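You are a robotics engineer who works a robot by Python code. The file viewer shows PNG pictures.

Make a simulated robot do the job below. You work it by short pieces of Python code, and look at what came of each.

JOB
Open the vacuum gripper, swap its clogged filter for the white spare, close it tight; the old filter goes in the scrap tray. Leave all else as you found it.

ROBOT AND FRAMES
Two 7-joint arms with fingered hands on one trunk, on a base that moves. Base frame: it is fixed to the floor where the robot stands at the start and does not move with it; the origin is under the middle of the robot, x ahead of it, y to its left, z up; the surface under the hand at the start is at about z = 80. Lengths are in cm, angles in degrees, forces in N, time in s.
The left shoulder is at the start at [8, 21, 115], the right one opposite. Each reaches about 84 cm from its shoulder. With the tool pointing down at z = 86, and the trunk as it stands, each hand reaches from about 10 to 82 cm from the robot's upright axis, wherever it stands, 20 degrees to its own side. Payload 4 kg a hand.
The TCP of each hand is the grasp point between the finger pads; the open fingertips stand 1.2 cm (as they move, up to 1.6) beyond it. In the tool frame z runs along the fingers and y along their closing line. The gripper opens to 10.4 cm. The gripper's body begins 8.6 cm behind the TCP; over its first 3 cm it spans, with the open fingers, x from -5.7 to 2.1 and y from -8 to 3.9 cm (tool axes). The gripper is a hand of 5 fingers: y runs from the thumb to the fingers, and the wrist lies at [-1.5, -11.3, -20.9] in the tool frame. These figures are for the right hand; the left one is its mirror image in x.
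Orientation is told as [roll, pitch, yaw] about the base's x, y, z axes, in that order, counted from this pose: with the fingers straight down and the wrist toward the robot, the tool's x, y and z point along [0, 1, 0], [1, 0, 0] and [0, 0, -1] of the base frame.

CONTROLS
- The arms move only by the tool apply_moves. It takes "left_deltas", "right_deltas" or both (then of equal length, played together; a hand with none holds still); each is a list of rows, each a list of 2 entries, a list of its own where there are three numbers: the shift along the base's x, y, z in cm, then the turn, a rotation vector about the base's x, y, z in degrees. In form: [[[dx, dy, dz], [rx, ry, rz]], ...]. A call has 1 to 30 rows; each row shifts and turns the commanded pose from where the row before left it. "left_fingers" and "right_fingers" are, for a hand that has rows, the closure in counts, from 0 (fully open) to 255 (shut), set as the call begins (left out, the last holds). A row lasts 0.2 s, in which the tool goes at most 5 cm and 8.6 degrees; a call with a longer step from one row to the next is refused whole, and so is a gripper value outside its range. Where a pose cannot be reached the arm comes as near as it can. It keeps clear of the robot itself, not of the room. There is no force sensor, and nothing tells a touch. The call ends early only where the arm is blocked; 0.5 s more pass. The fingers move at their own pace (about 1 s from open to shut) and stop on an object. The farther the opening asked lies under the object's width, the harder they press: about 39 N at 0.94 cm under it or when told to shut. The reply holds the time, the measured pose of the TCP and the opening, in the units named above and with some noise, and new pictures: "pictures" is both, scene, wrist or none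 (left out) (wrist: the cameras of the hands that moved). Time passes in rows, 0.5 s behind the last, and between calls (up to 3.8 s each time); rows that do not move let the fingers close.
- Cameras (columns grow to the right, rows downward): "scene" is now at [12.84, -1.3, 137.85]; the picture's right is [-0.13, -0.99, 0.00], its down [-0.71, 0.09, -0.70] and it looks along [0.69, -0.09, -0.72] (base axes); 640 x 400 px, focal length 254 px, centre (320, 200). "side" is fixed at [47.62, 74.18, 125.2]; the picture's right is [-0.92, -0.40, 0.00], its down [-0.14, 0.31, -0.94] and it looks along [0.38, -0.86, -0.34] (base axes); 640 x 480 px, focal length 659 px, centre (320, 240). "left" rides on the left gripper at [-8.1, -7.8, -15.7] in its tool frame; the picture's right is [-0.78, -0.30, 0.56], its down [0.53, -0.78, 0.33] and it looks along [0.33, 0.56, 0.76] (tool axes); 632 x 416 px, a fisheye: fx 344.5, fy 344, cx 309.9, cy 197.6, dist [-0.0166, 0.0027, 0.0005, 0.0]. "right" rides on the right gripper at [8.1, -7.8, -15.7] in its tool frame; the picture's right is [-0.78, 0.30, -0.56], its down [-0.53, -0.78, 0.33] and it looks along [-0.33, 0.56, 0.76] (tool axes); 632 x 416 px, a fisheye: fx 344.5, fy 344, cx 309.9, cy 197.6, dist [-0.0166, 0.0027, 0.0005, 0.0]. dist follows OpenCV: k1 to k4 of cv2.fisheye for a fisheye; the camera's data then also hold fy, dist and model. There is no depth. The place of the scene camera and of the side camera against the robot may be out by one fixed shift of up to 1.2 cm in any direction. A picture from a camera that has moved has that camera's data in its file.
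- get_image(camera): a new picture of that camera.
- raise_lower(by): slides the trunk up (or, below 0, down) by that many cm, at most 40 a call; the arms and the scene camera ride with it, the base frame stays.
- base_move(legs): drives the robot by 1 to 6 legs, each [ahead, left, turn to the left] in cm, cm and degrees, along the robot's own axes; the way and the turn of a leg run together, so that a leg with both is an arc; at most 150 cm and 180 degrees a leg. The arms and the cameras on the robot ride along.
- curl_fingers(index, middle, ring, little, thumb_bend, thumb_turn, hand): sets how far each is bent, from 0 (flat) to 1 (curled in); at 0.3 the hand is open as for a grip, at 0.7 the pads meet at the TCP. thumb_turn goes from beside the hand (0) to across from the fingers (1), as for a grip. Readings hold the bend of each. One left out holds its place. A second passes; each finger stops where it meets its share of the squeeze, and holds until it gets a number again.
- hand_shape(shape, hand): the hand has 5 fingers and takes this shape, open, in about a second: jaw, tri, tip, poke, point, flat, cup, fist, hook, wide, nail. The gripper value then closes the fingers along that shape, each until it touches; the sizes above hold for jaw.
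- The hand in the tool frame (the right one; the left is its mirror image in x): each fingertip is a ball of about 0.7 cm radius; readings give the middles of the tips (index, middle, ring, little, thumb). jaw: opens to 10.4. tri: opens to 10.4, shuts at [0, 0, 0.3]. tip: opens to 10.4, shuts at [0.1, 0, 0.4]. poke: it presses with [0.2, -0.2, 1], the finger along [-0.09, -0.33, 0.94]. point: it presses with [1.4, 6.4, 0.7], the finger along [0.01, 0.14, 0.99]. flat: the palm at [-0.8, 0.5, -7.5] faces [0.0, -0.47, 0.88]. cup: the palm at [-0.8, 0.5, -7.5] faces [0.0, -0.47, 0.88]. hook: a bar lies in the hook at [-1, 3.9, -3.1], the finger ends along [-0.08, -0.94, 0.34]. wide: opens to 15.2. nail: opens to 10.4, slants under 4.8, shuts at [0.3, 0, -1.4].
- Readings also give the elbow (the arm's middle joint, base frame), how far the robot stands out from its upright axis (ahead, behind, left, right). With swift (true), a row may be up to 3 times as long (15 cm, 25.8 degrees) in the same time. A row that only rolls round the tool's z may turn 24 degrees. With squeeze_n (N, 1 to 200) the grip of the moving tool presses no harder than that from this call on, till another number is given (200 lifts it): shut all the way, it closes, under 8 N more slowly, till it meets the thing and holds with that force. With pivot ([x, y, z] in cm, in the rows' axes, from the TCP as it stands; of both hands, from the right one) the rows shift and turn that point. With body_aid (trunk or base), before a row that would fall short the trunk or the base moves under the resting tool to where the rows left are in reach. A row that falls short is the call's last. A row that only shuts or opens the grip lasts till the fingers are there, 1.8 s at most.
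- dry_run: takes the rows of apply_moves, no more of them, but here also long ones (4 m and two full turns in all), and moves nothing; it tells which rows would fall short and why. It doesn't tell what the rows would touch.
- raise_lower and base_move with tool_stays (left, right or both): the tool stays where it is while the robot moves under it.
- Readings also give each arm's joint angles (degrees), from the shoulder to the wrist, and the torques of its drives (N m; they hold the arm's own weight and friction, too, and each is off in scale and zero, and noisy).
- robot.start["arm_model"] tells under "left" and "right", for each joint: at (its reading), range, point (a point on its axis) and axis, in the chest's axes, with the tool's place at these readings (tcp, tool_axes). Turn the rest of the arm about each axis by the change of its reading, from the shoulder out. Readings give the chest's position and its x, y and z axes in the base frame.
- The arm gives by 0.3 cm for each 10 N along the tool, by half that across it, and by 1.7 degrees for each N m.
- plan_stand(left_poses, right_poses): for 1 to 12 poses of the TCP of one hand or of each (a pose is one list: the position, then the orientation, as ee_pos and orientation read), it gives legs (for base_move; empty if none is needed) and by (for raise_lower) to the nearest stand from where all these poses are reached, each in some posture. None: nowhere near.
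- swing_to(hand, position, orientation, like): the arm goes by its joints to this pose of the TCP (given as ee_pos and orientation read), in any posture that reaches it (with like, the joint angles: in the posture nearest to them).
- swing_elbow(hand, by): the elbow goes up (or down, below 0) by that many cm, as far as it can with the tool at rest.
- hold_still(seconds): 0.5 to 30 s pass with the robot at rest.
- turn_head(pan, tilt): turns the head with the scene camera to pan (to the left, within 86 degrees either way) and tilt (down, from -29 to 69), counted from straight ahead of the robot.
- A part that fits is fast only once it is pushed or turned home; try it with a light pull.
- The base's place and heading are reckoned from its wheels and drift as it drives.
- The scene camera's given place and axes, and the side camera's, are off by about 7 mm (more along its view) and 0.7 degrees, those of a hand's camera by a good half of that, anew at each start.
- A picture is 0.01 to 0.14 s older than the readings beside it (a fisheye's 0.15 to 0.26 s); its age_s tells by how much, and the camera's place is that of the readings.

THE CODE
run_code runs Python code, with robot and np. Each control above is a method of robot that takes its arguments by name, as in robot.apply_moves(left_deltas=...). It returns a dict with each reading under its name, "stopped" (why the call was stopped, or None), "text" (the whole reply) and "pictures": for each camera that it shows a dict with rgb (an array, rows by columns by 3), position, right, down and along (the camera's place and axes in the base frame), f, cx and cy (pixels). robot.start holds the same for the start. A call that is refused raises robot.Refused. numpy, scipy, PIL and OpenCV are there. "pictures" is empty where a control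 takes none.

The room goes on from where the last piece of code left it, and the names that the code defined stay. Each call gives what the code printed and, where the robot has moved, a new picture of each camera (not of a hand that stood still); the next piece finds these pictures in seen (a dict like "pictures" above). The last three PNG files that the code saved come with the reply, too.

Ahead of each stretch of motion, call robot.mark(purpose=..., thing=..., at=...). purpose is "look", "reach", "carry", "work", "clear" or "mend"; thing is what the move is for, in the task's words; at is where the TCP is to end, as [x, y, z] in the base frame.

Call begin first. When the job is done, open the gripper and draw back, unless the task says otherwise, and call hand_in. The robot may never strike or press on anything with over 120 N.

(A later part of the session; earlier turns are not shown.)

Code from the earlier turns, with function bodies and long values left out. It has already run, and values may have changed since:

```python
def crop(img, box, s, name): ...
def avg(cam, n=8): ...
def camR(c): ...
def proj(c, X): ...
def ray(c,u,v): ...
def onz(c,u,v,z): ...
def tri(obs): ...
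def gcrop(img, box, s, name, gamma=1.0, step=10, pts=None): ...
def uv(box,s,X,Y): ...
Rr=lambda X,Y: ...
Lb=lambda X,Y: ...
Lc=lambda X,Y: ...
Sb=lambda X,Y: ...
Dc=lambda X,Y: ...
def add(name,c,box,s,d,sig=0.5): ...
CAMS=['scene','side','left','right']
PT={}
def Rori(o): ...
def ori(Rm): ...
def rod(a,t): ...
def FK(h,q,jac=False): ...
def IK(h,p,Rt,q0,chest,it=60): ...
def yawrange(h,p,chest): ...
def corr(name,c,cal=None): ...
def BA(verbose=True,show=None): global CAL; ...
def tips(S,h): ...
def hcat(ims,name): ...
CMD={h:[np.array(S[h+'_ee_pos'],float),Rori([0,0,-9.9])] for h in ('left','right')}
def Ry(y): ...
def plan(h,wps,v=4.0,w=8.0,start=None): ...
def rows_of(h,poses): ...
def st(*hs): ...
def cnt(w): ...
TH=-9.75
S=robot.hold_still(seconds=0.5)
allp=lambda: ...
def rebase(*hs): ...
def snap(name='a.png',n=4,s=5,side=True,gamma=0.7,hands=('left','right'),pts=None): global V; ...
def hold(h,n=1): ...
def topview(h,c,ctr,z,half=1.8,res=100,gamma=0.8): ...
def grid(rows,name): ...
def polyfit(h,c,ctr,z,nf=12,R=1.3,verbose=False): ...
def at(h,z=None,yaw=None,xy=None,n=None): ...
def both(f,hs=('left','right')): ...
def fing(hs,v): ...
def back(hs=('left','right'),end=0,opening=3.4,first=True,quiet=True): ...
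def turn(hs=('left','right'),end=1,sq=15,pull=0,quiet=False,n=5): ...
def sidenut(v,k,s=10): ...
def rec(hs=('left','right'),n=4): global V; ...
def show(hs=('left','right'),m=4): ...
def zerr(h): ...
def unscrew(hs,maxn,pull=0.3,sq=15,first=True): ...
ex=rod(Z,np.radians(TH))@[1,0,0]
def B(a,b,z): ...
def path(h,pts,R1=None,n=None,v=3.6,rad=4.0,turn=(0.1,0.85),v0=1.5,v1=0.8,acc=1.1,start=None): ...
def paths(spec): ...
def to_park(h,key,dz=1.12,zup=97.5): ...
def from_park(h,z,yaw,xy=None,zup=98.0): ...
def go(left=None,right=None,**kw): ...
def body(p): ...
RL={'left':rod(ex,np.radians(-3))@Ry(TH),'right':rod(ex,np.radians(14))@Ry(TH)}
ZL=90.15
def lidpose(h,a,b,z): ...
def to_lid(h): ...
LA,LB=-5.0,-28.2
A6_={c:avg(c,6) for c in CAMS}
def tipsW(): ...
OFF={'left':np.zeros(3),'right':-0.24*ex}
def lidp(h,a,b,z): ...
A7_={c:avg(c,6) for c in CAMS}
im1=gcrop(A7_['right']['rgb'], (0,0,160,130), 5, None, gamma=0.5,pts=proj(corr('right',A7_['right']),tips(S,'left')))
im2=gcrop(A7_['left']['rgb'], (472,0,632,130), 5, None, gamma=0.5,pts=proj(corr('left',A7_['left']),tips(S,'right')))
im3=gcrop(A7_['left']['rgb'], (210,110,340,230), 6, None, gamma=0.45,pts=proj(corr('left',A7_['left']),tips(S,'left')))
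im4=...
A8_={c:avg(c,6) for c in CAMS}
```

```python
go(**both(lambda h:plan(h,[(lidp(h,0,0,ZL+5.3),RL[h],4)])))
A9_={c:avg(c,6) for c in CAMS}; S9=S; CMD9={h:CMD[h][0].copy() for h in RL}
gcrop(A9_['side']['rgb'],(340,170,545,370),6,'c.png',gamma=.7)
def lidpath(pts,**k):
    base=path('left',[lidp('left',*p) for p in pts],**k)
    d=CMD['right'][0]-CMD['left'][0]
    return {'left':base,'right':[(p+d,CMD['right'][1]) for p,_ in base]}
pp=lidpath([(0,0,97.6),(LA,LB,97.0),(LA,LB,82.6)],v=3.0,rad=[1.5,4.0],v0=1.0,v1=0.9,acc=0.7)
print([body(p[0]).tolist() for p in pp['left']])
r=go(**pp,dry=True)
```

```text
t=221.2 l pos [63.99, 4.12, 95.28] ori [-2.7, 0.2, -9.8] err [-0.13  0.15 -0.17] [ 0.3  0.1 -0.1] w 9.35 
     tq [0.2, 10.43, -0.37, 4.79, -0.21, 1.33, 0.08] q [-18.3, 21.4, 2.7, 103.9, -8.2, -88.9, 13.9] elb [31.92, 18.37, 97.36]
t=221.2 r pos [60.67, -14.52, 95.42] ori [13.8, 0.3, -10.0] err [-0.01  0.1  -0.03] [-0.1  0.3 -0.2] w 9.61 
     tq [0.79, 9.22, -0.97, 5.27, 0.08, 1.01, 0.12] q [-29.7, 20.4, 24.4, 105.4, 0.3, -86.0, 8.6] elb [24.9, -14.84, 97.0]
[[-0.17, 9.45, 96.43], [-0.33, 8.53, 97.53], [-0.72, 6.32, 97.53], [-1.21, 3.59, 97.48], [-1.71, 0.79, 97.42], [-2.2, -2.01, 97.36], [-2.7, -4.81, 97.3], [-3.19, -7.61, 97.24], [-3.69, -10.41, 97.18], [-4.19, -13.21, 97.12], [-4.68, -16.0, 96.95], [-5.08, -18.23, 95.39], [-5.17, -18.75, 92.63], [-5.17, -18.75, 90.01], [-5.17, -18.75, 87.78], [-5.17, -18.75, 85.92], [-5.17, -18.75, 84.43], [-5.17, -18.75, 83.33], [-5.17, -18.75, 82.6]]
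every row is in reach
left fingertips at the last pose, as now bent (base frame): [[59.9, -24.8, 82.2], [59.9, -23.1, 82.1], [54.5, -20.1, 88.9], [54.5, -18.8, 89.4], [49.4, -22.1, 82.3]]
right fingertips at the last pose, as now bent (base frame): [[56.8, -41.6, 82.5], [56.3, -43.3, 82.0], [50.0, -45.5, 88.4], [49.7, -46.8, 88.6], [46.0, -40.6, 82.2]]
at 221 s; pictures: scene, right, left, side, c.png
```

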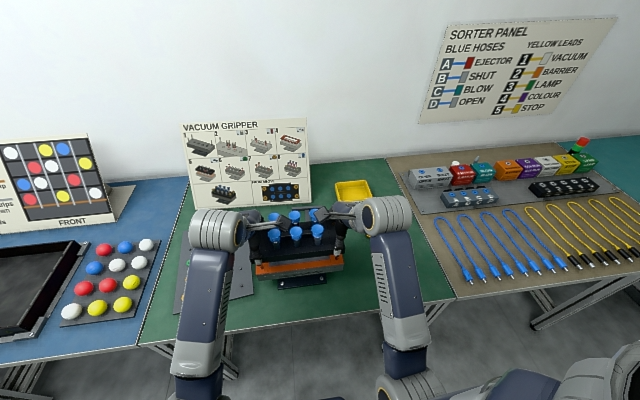

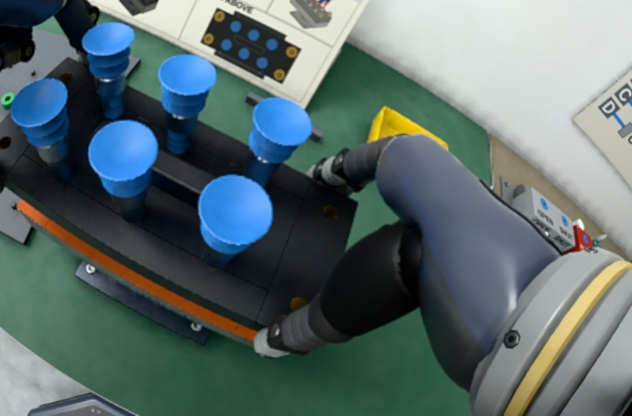

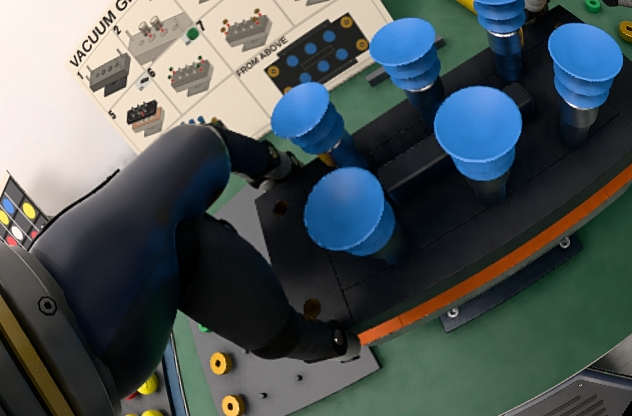

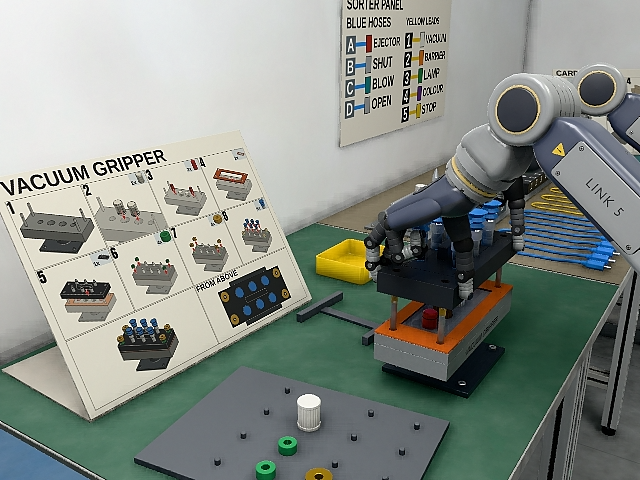

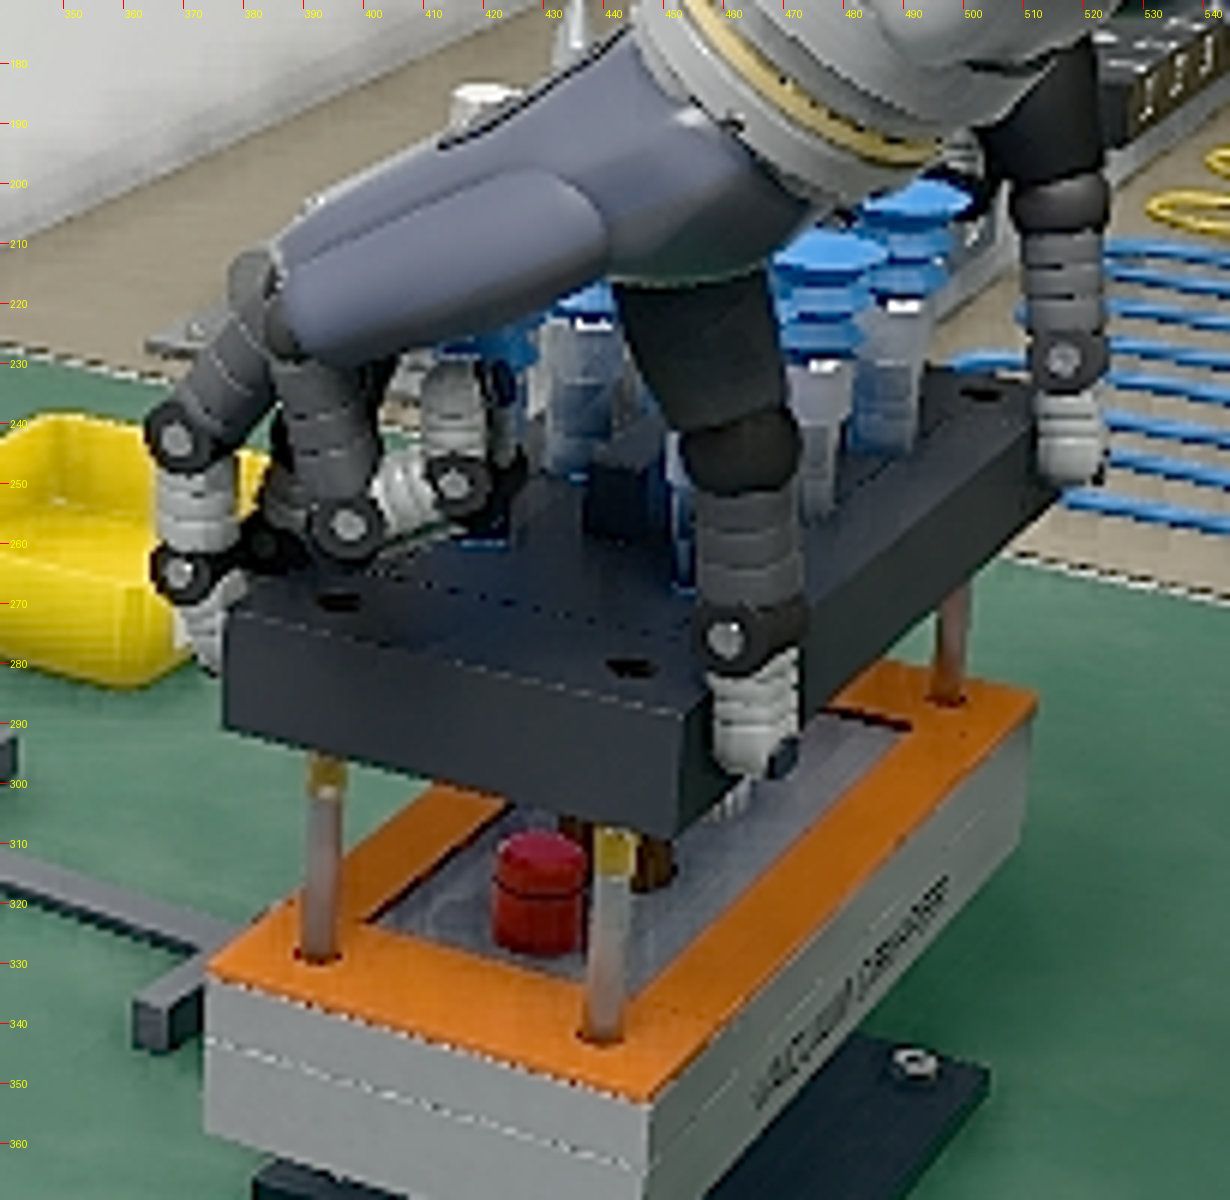

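```python
go(**pp)
print(S['left_fingertips'],S['right_fingertips'])
A10_={c:avg(c,6) for c in CAMS}
gcrop(A10_['side']['rgb'],(360,220,600,390),6,'c.png',gamma=.7)
```

```text
t=225.4 l pos [54.39, -23.14, 82.58] ori [-2.9, 0.2, -9.9] err [-0.03 -0.16 -0.02] [ 0.1  0.2 -0.2] w 9.39 
     tq [1.11, 13.0, -0.12, 6.09, -1.19, 0.26, 0.19] q [-49.5, 35.4, -9.5, 57.3, -25.3, -70.9, 63.1] elb [32.38, 9.43, 100.52]
t=225.4 r pos [50.95, -41.77, 82.48] ori [13.9, 0.1, -9.8] err [-0.03 -0.2  -0.12] [-0.1  0.1 -0. ] w 9.65 
     tq [0.28, 7.63, -0.93, 6.24, 0.57, 0.4, 0.03] q [9.0, 18.0, 42.1, 83.7, 24.4, -82.6, -46.8] elb [24.73, -20.06, 97.04]
[[-0.84, 5.71, 0.44], [0.9, 5.45, 0.49], [2.54, -0.43, -6.49], [3.72, -0.62, -6.97], [-0.14, -5.12, 0.38]] [[0.88, 5.68, 0.39], [-0.85, 5.47, 0.45], [-2.47, -0.45, -6.66], [-3.67, -0.51, -7.08], [0.01, -5.18, 0.43]]
at 225 s; pictures: scene, right, left, side, c.png
```

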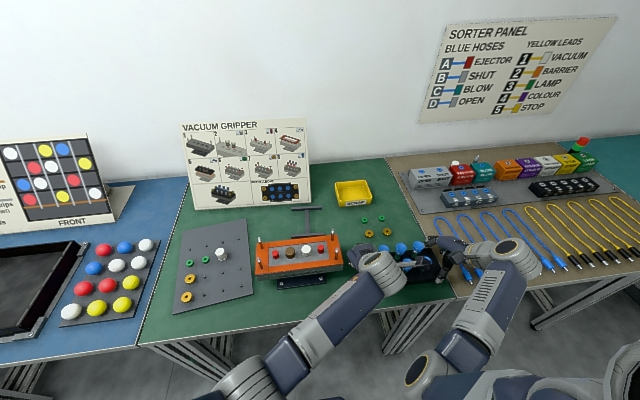

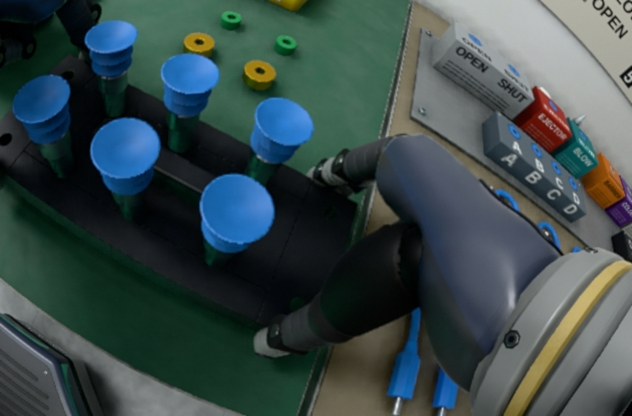

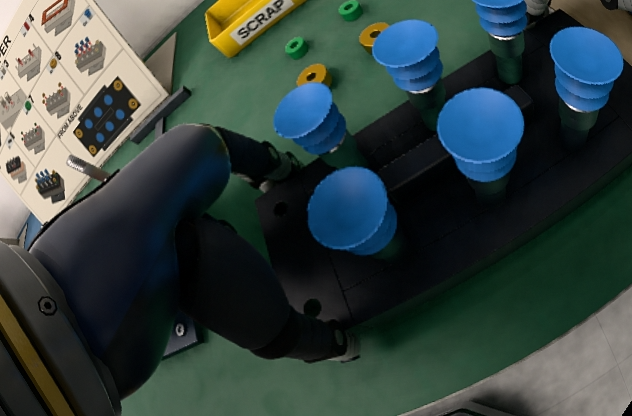

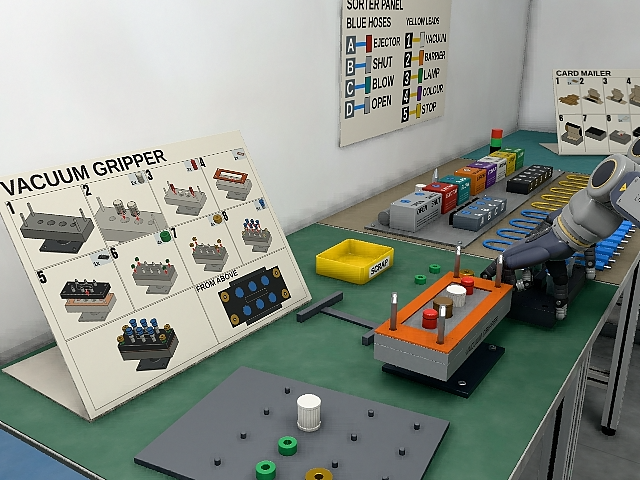

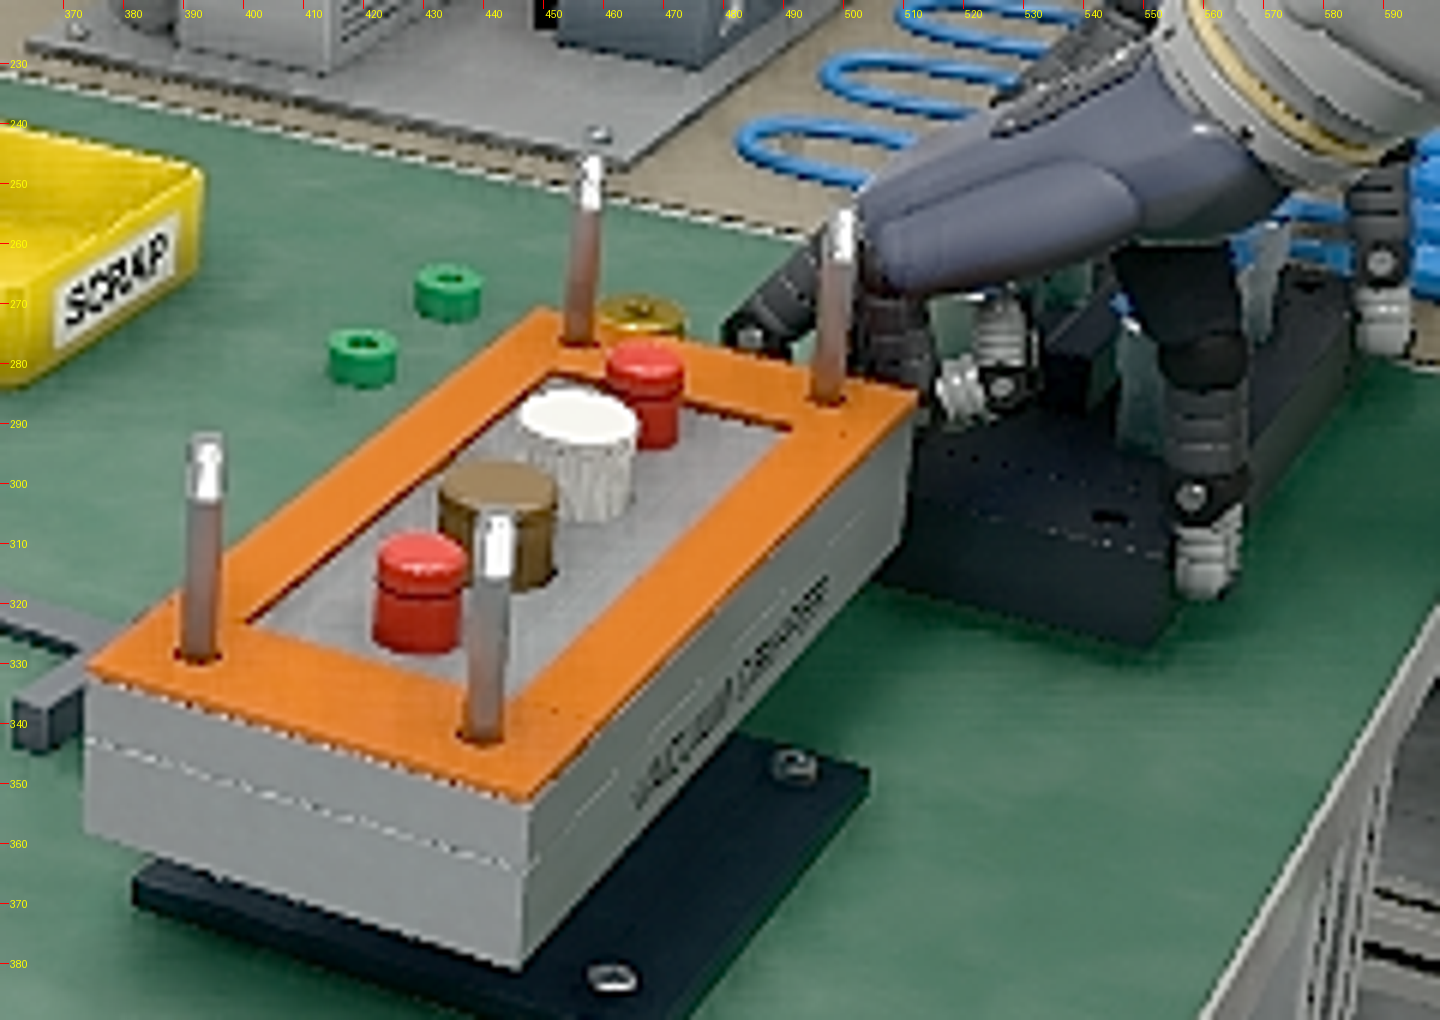

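```python
go(**both(lambda h:plan(h,[(lidp(h,LA,LB,82.1),RL[h],1),(lidp(h,LA,LB,81.8),RL[h],2)])))
print(S['left_fingertips'],S['right_fingertips'])
A11_={c:avg(c,4) for c in CAMS}
hcat([gcrop(v['side']['rgb'],(500,260,600,345),7,None,gamma=.6) for v in (A10_,A11_)],'c.png')
```

```text
t=226.2 l pos [54.38, -23.02, 81.9] ori [-3.1, 0.0, -10.0] err [-0.04 -0.04  0.1 ] [-0.1  0.  -0.2] w 9.39 
     tq [0.06, 12.18, -0.39, 4.96, -0.88, 0.3, 0.2] q [-49.6, 35.0, -9.6, 56.2, -25.8, -69.6, 64.1] elb [31.98, 9.63, 100.36]
t=226.2 r pos [50.95, -41.72, 82.15] ori [13.7, -0.3, -9.6] err [-0.03 -0.15  0.35] [-0.3 -0.2  0.1] w 9.65 
     tq [1.4, 4.85, -0.1, 3.02, -0.6, 0.49, -0.17] q [9.1, 17.8, 42.1, 82.8, 25.0, -81.4, -47.6] elb [24.5, -20.1, 97.14]
[[-0.89, 5.69, 0.22], [0.9, 5.45, 0.49], [2.54, -0.43, -6.49], [3.72, -0.62, -6.97], [-0.14, -5.16, 0.3]] [[0.88, 5.68, 0.39], [-0.85, 5.47, 0.45], [-2.47, -0.45, -6.66], [-3.67, -0.51, -7.08], [-0.04, -5.2, 0.35]]
at 226 s; pictures: scene, right, left, side, c.png
```

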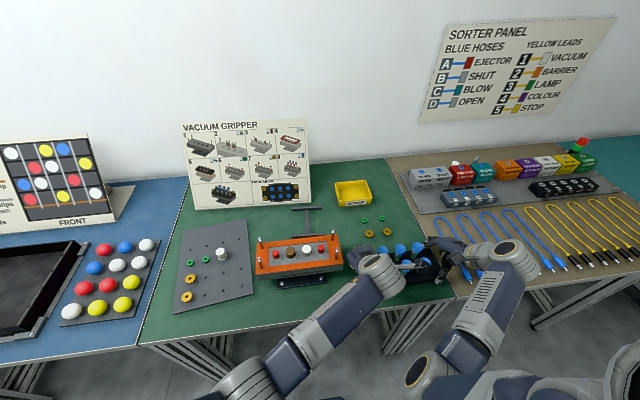

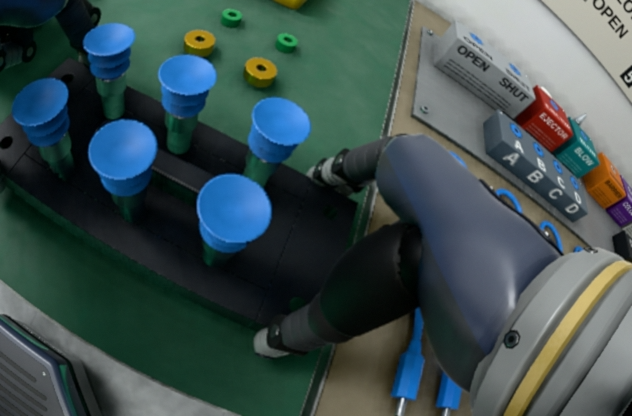

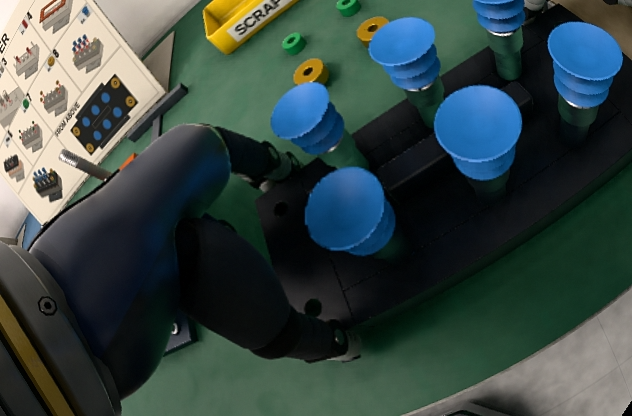

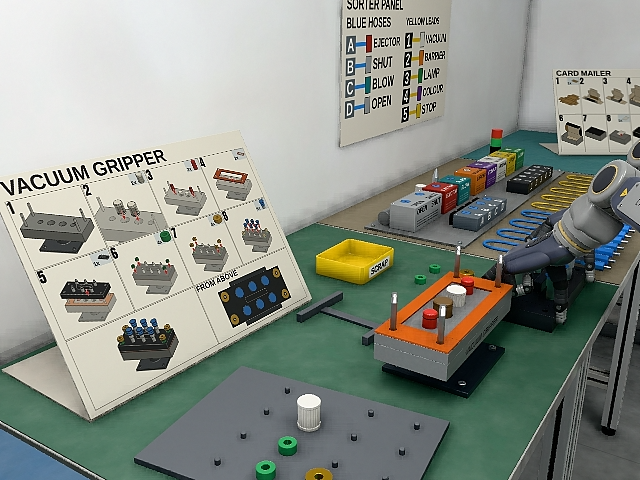

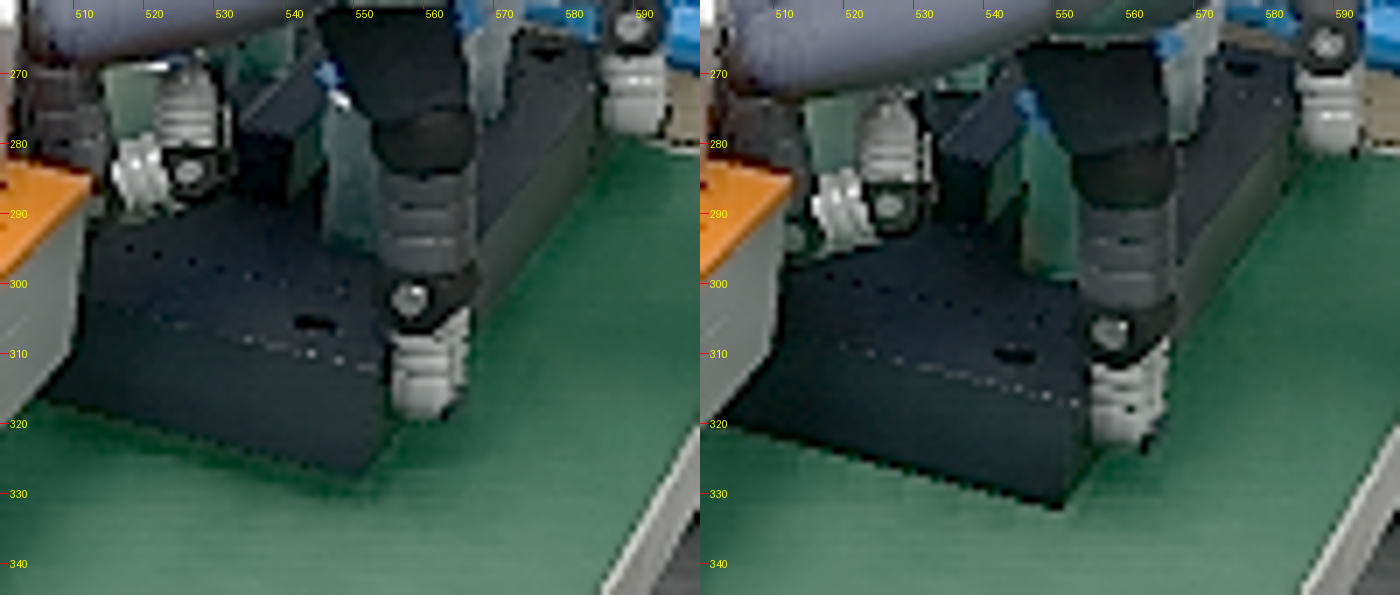

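```python
robot.mark(purpose="clear", thing="the lid of the vacuum gripper", at=lidp('left',LA,LB,86.5).tolist())
LZ={'left':81.85,'right':82.05}
go(**both(lambda h:plan(h,[(lidp(h,LA,LB,LZ[h]),RL[h],1)])+[(lidp(h,LA,LB,LZ[h]),RL[h])]),lf=0,rf=0)
A12_={c:avg(c,4) for c in CAMS}; S12=S
print(S['left_fingertips'],S['right_fingertips'])
gcrop(A12_['scene']['rgb'],(240,220,360,295),10,'a.png',gamma=.8)
gcrop(A12_['side']['rgb'],(400,265,500,345),12,'b.png',gamma=.8)
```

```text
t=227.8 l pos [54.46, -23.04, 81.72] ori [-3.0, 0.4, -9.7] err [ 0.04 -0.06 -0.13] [0.1 0.4 0. ] w 9.58 
     tq [-0.57, 12.36, -0.4, 5.37, -0.59, 0.49, 0.08] q [-49.6, 35.3, -9.5, 55.9, -25.5, -69.9, 64.0] elb [32.07, 9.33, 100.04]
t=227.8 r pos [51.04, -41.49, 82.06] ori [13.9, 0.3, -9.8] err [0.06 0.08 0.01] [-0.   0.3 -0. ] w 9.36 
     tq [0.46, 7.38, -1.2, 5.17, 0.65, 0.2, 0.12] q [8.8, 17.6, 41.9, 83.0, 24.6, -81.6, -46.9] elb [24.38, -19.8, 97.04]
[[-0.88, 5.82, 0.36], [0.84, 5.71, 0.49], [2.54, -0.43, -6.49], [3.72, -0.62, -6.97], [-0.04, -5.69, 0.26]] [[0.82, 5.78, 0.17], [-0.83, 5.81, 0.31], [-2.47, -0.45, -6.66], [-3.67, -0.51, -7.08], [0.02, -5.55, 0.15]]
at 230 s; pictures: scene, right, side, a.png, b.png
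```

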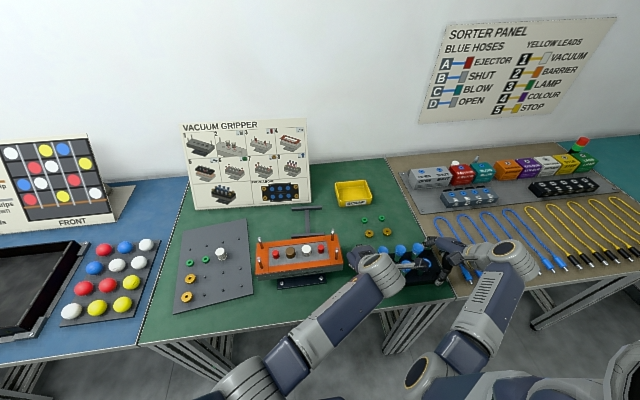

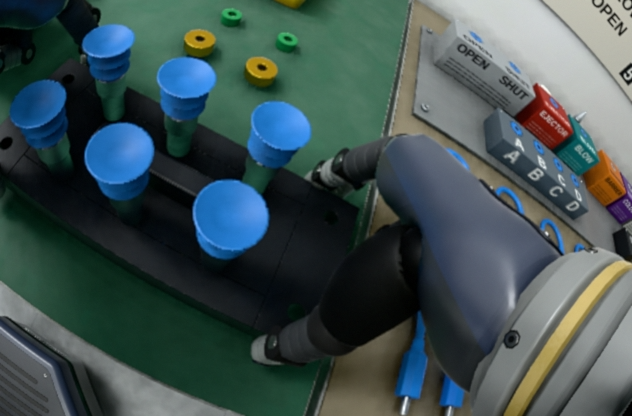

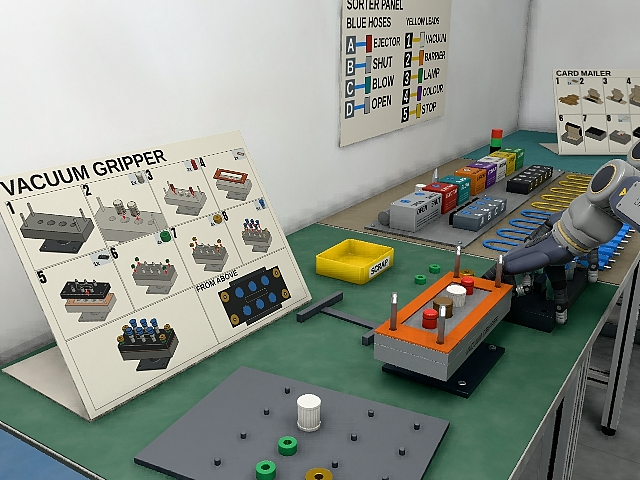

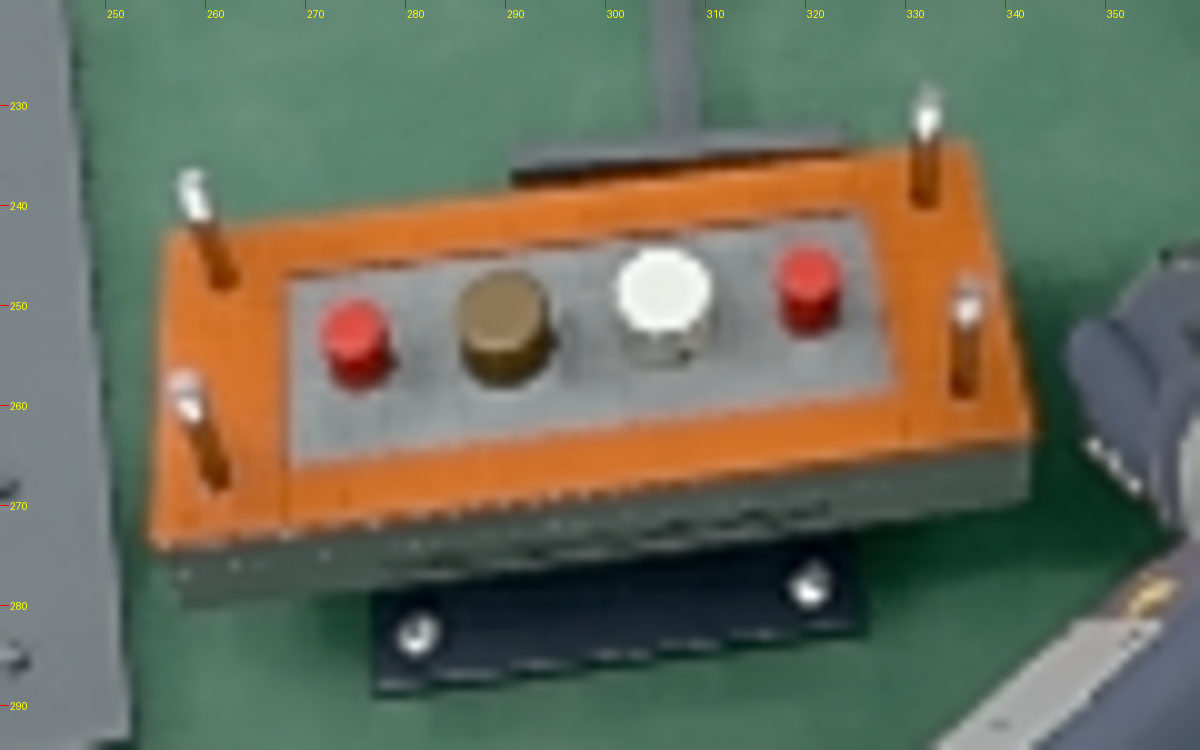

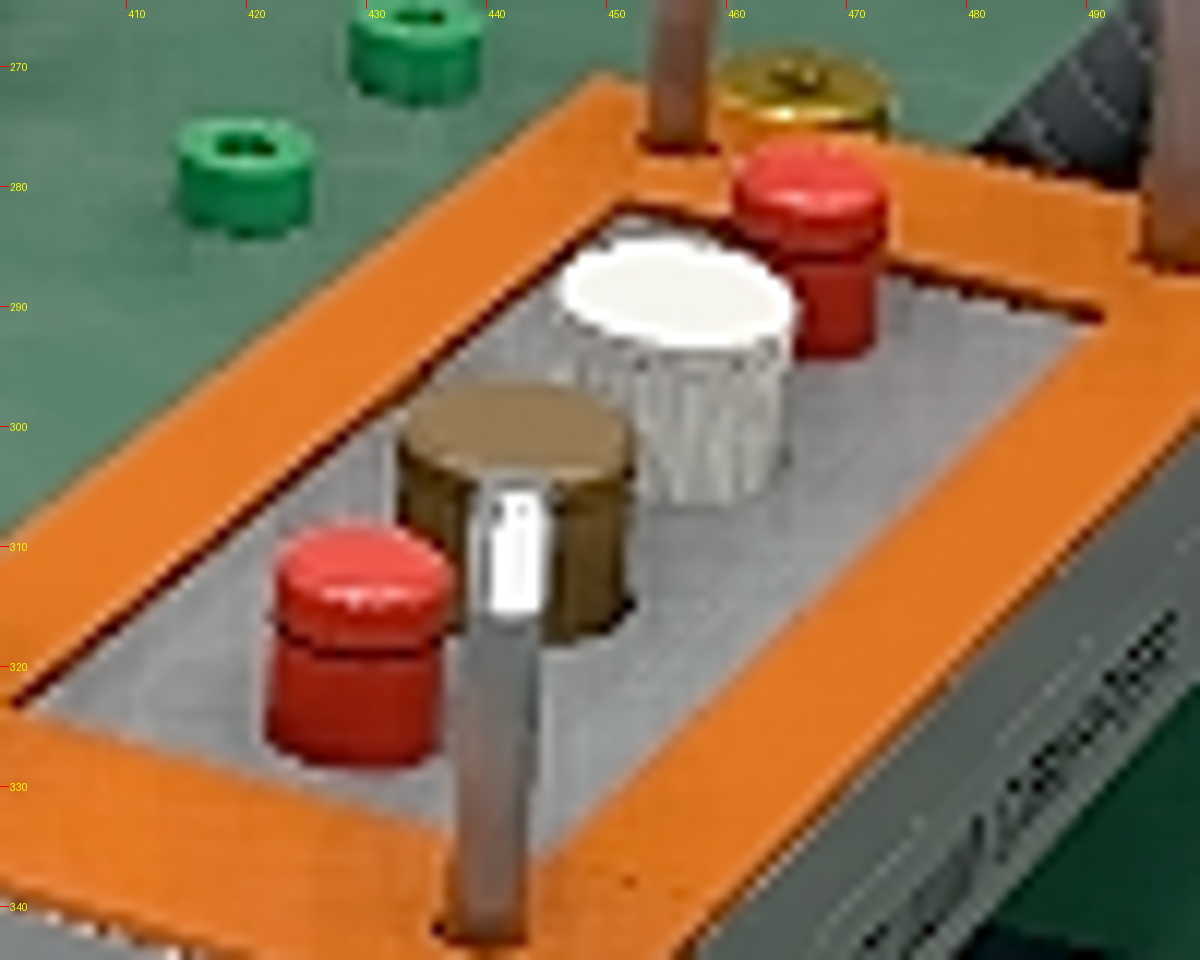

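```python
cs=corr('scene',A12_['scene']); cd=corr('side',A12_['side'])
for k,a,b in (('brown',(503,312),(517,430)),('white',(663,290),(677,293)),('redL',(355,332),(365,565)),('redR',(808,275),(810,178))):
    X,e=tri([(cs,)+uv((240,220),10,*a),(cd,)+uv((400,265),12,*b)]); print(k,np.round(X,2),body(X),e)
OLD=B(0,2.0,90.1); SP=PT['filt'].copy()
pl=path('left',[np.r_[CMD['left'][0][:2],98.5],np.r_[SP[:2],97.5],np.r_[SP[:2],88.0]],Ry(TH+10),v=4.2,rad=[4.0,6.0],turn=(0.3,0.8))
pr=path('right',[np.r_[CMD['right'][0][:2],98.5],np.r_[OLD[:2],97.5],np.r_[OLD[:2],93.5]],Ry(TH),v=4.2,rad=[5.0,2.0],turn=(0.6,0.95),n=len(pl)+2)
for a,b in zip(pl+[pl[-1]]*2,pr): print(body(a[0]),body(b[0]))
r=go(pl,pr,dry=True)
```

```text
brown [63.05 -3.23 89.83] [-1.000e-02  2.180e+00  8.983e+01] [[-0.0, -0.2], [0.3, 0.3]]
white [62.31 -7.52 89.88] [-1.000e-02 -2.180e+00  8.988e+01] [[-0.0, -0.1], [0.1, 0.1]]
redL [63.68  0.7  89.82] [-5.000e-02  6.160e+00  8.982e+01] [[-0.0, -0.2], [0.4, 0.3]]
redR [ 61.6  -11.43  89.87] [-4.000e-02 -6.150e+00  8.987e+01] [[-0.0, -0.2], [0.3, 0.3]]
[ -5.17 -18.75  83.39] [ -5.41 -37.65  83.22]
[ -5.17 -18.75  85.95] [ -5.41 -37.65  85.08]
[ -5.17 -18.75  89.53] [ -5.41 -37.65  87.61]
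[ -5.17 -18.75  93.58] [ -5.41 -37.65  90.77]
[ -4.92 -17.85  97.41] [ -5.41 -37.63  94.07]
[ -3.9  -14.19  98.39] [ -5.25 -36.51  97.1 ]
[ -2.82 -10.28  98.3 ] [ -4.85 -33.57  98.35]
[-1.73 -6.38 98.21] [ -4.41 -30.3   98.31]
[-0.65 -2.48 98.11] [ -3.96 -27.03  98.23]
[ 0.43  1.43 98.02] [ -3.51 -23.76  98.15]
[ 1.52  5.33 97.93] [ -3.07 -20.49  98.07]
[ 2.6   9.24 97.83] [ -2.62 -17.22  97.98]
[ 3.69 13.14 97.74] [ -2.18 -13.95  97.9 ]
[ 4.77 17.04 97.65] [ -1.73 -10.68  97.82]
[ 5.78 20.68 97.02] [-1.28 -7.42 97.74]
[ 6.39 22.87 94.82] [-0.87 -4.4  97.66]
[ 6.49 23.24 92.23] [-0.52 -1.78 97.6 ]
[ 6.49 23.24 90.21] [-0.21  0.43 97.51]
[ 6.49 23.24 88.8 ] [-2.000e-02  1.830e+00  9.651e+01]
[ 6.49 23.24 88.  ] [-0.    2.   95.11]
[ 6.49 23.24 88.  ] [-0.   2.  94.1]
[ 6.49 23.24 88.  ] [-0.   2.  93.5]
every row is in reach
left fingertips at the last pose, as now bent (base frame): [[78.5, 15.6, 87.6], [78.7, 17.3, 87.5], [72.6, 18.9, 94.5], [72.4, 20.1, 95.0], [67.7, 16.3, 87.7]]
right fingertips at the last pose, as now bent (base frame): [[68.4, -3.4, 93.1], [68.6, -5.3, 93.1], [62.3, -5.8, 100.1], [62.0, -7.0, 100.6], [57.5, -2.5, 93.3]]
at 232 s; pictures: scene, side
```

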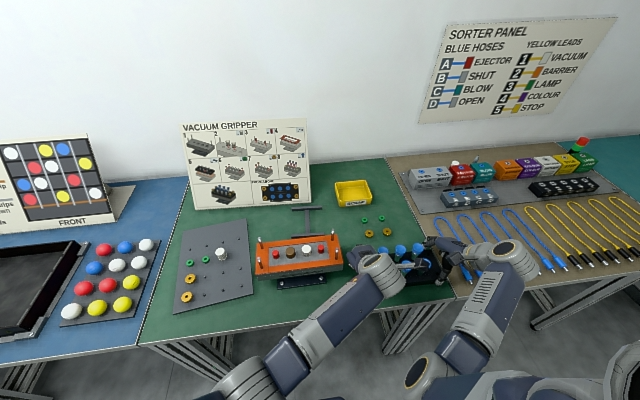

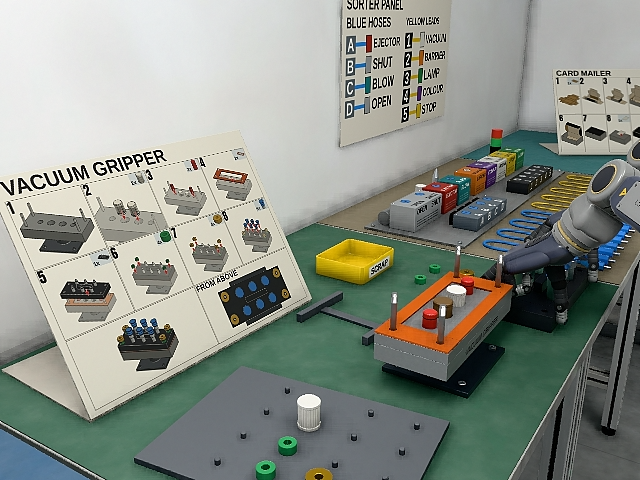

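```python
OLD=B(0,2.18,89.85)
pr=path('right',[np.r_[CMD['right'][0][:2],98.5],np.r_[OLD[:2],97.5],np.r_[OLD[:2],93.0]],Ry(TH),v=4.2,rad=[5.0,2.0],turn=(0.6,0.95),n=len(pl)+2)
robot.mark(purpose="clear", thing="the lid of the vacuum gripper", at=pl[1][0].tolist())
go(pl[:2],pr[:2],quiet=True)
robot.mark(purpose="reach", thing="the clogged filter (right hand) and the white spare (left hand)", at=[*OLD[:2],93.0])
go(pl[2:],pr[2:],lf=cnt(3.5),rf=cnt(3.2))
A13_={c:avg(c,6) for c in CAMS}
gcrop(A13_['right']['rgb'],(100,130,400,380),5,'a.png',gamma=.8,pts=proj(corr('right',A13_['right']),[OLD,B(0,6.15,89.85),B(0,-2.18,89.85)]))
gcrop(A13_['left']['rgb'],(240,170,440,340),6,'b.png',gamma=.8,pts=proj(corr('left',A13_['left']),[SP]))
```

```text
t=238.6 l pos [73.11, 16.48, 88.09] ori [0.2, 0.2, 0.1] err [0.09 0.05 0.09] [ 0.2  0.2 -0.2] w 3.36 
     tq [-0.77, 9.6, -1.26, 5.27, -0.06, 0.87, 0.18] q [-4.5, 23.7, 9.8, 85.1, -6.8, -71.6, 4.1] elb [33.69, 19.77, 97.65]
t=238.6 r pos [62.95, -3.31, 93.11] ori [0.2, 0.2, -10.0] err [-0.11 -0.08  0.11] [ 0.2  0.2 -0.3] w 3.29 
     tq [0.42, 10.09, -0.92, 4.7, -0.49, 0.67, 0.1] q [-43.1, 28.5, 11.7, 89.1, -23.7, -84.1, 26.7] elb [26.88, -11.45, 98.52]
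at 239 s; pictures: scene, right, left, side, a.png, b.png
```

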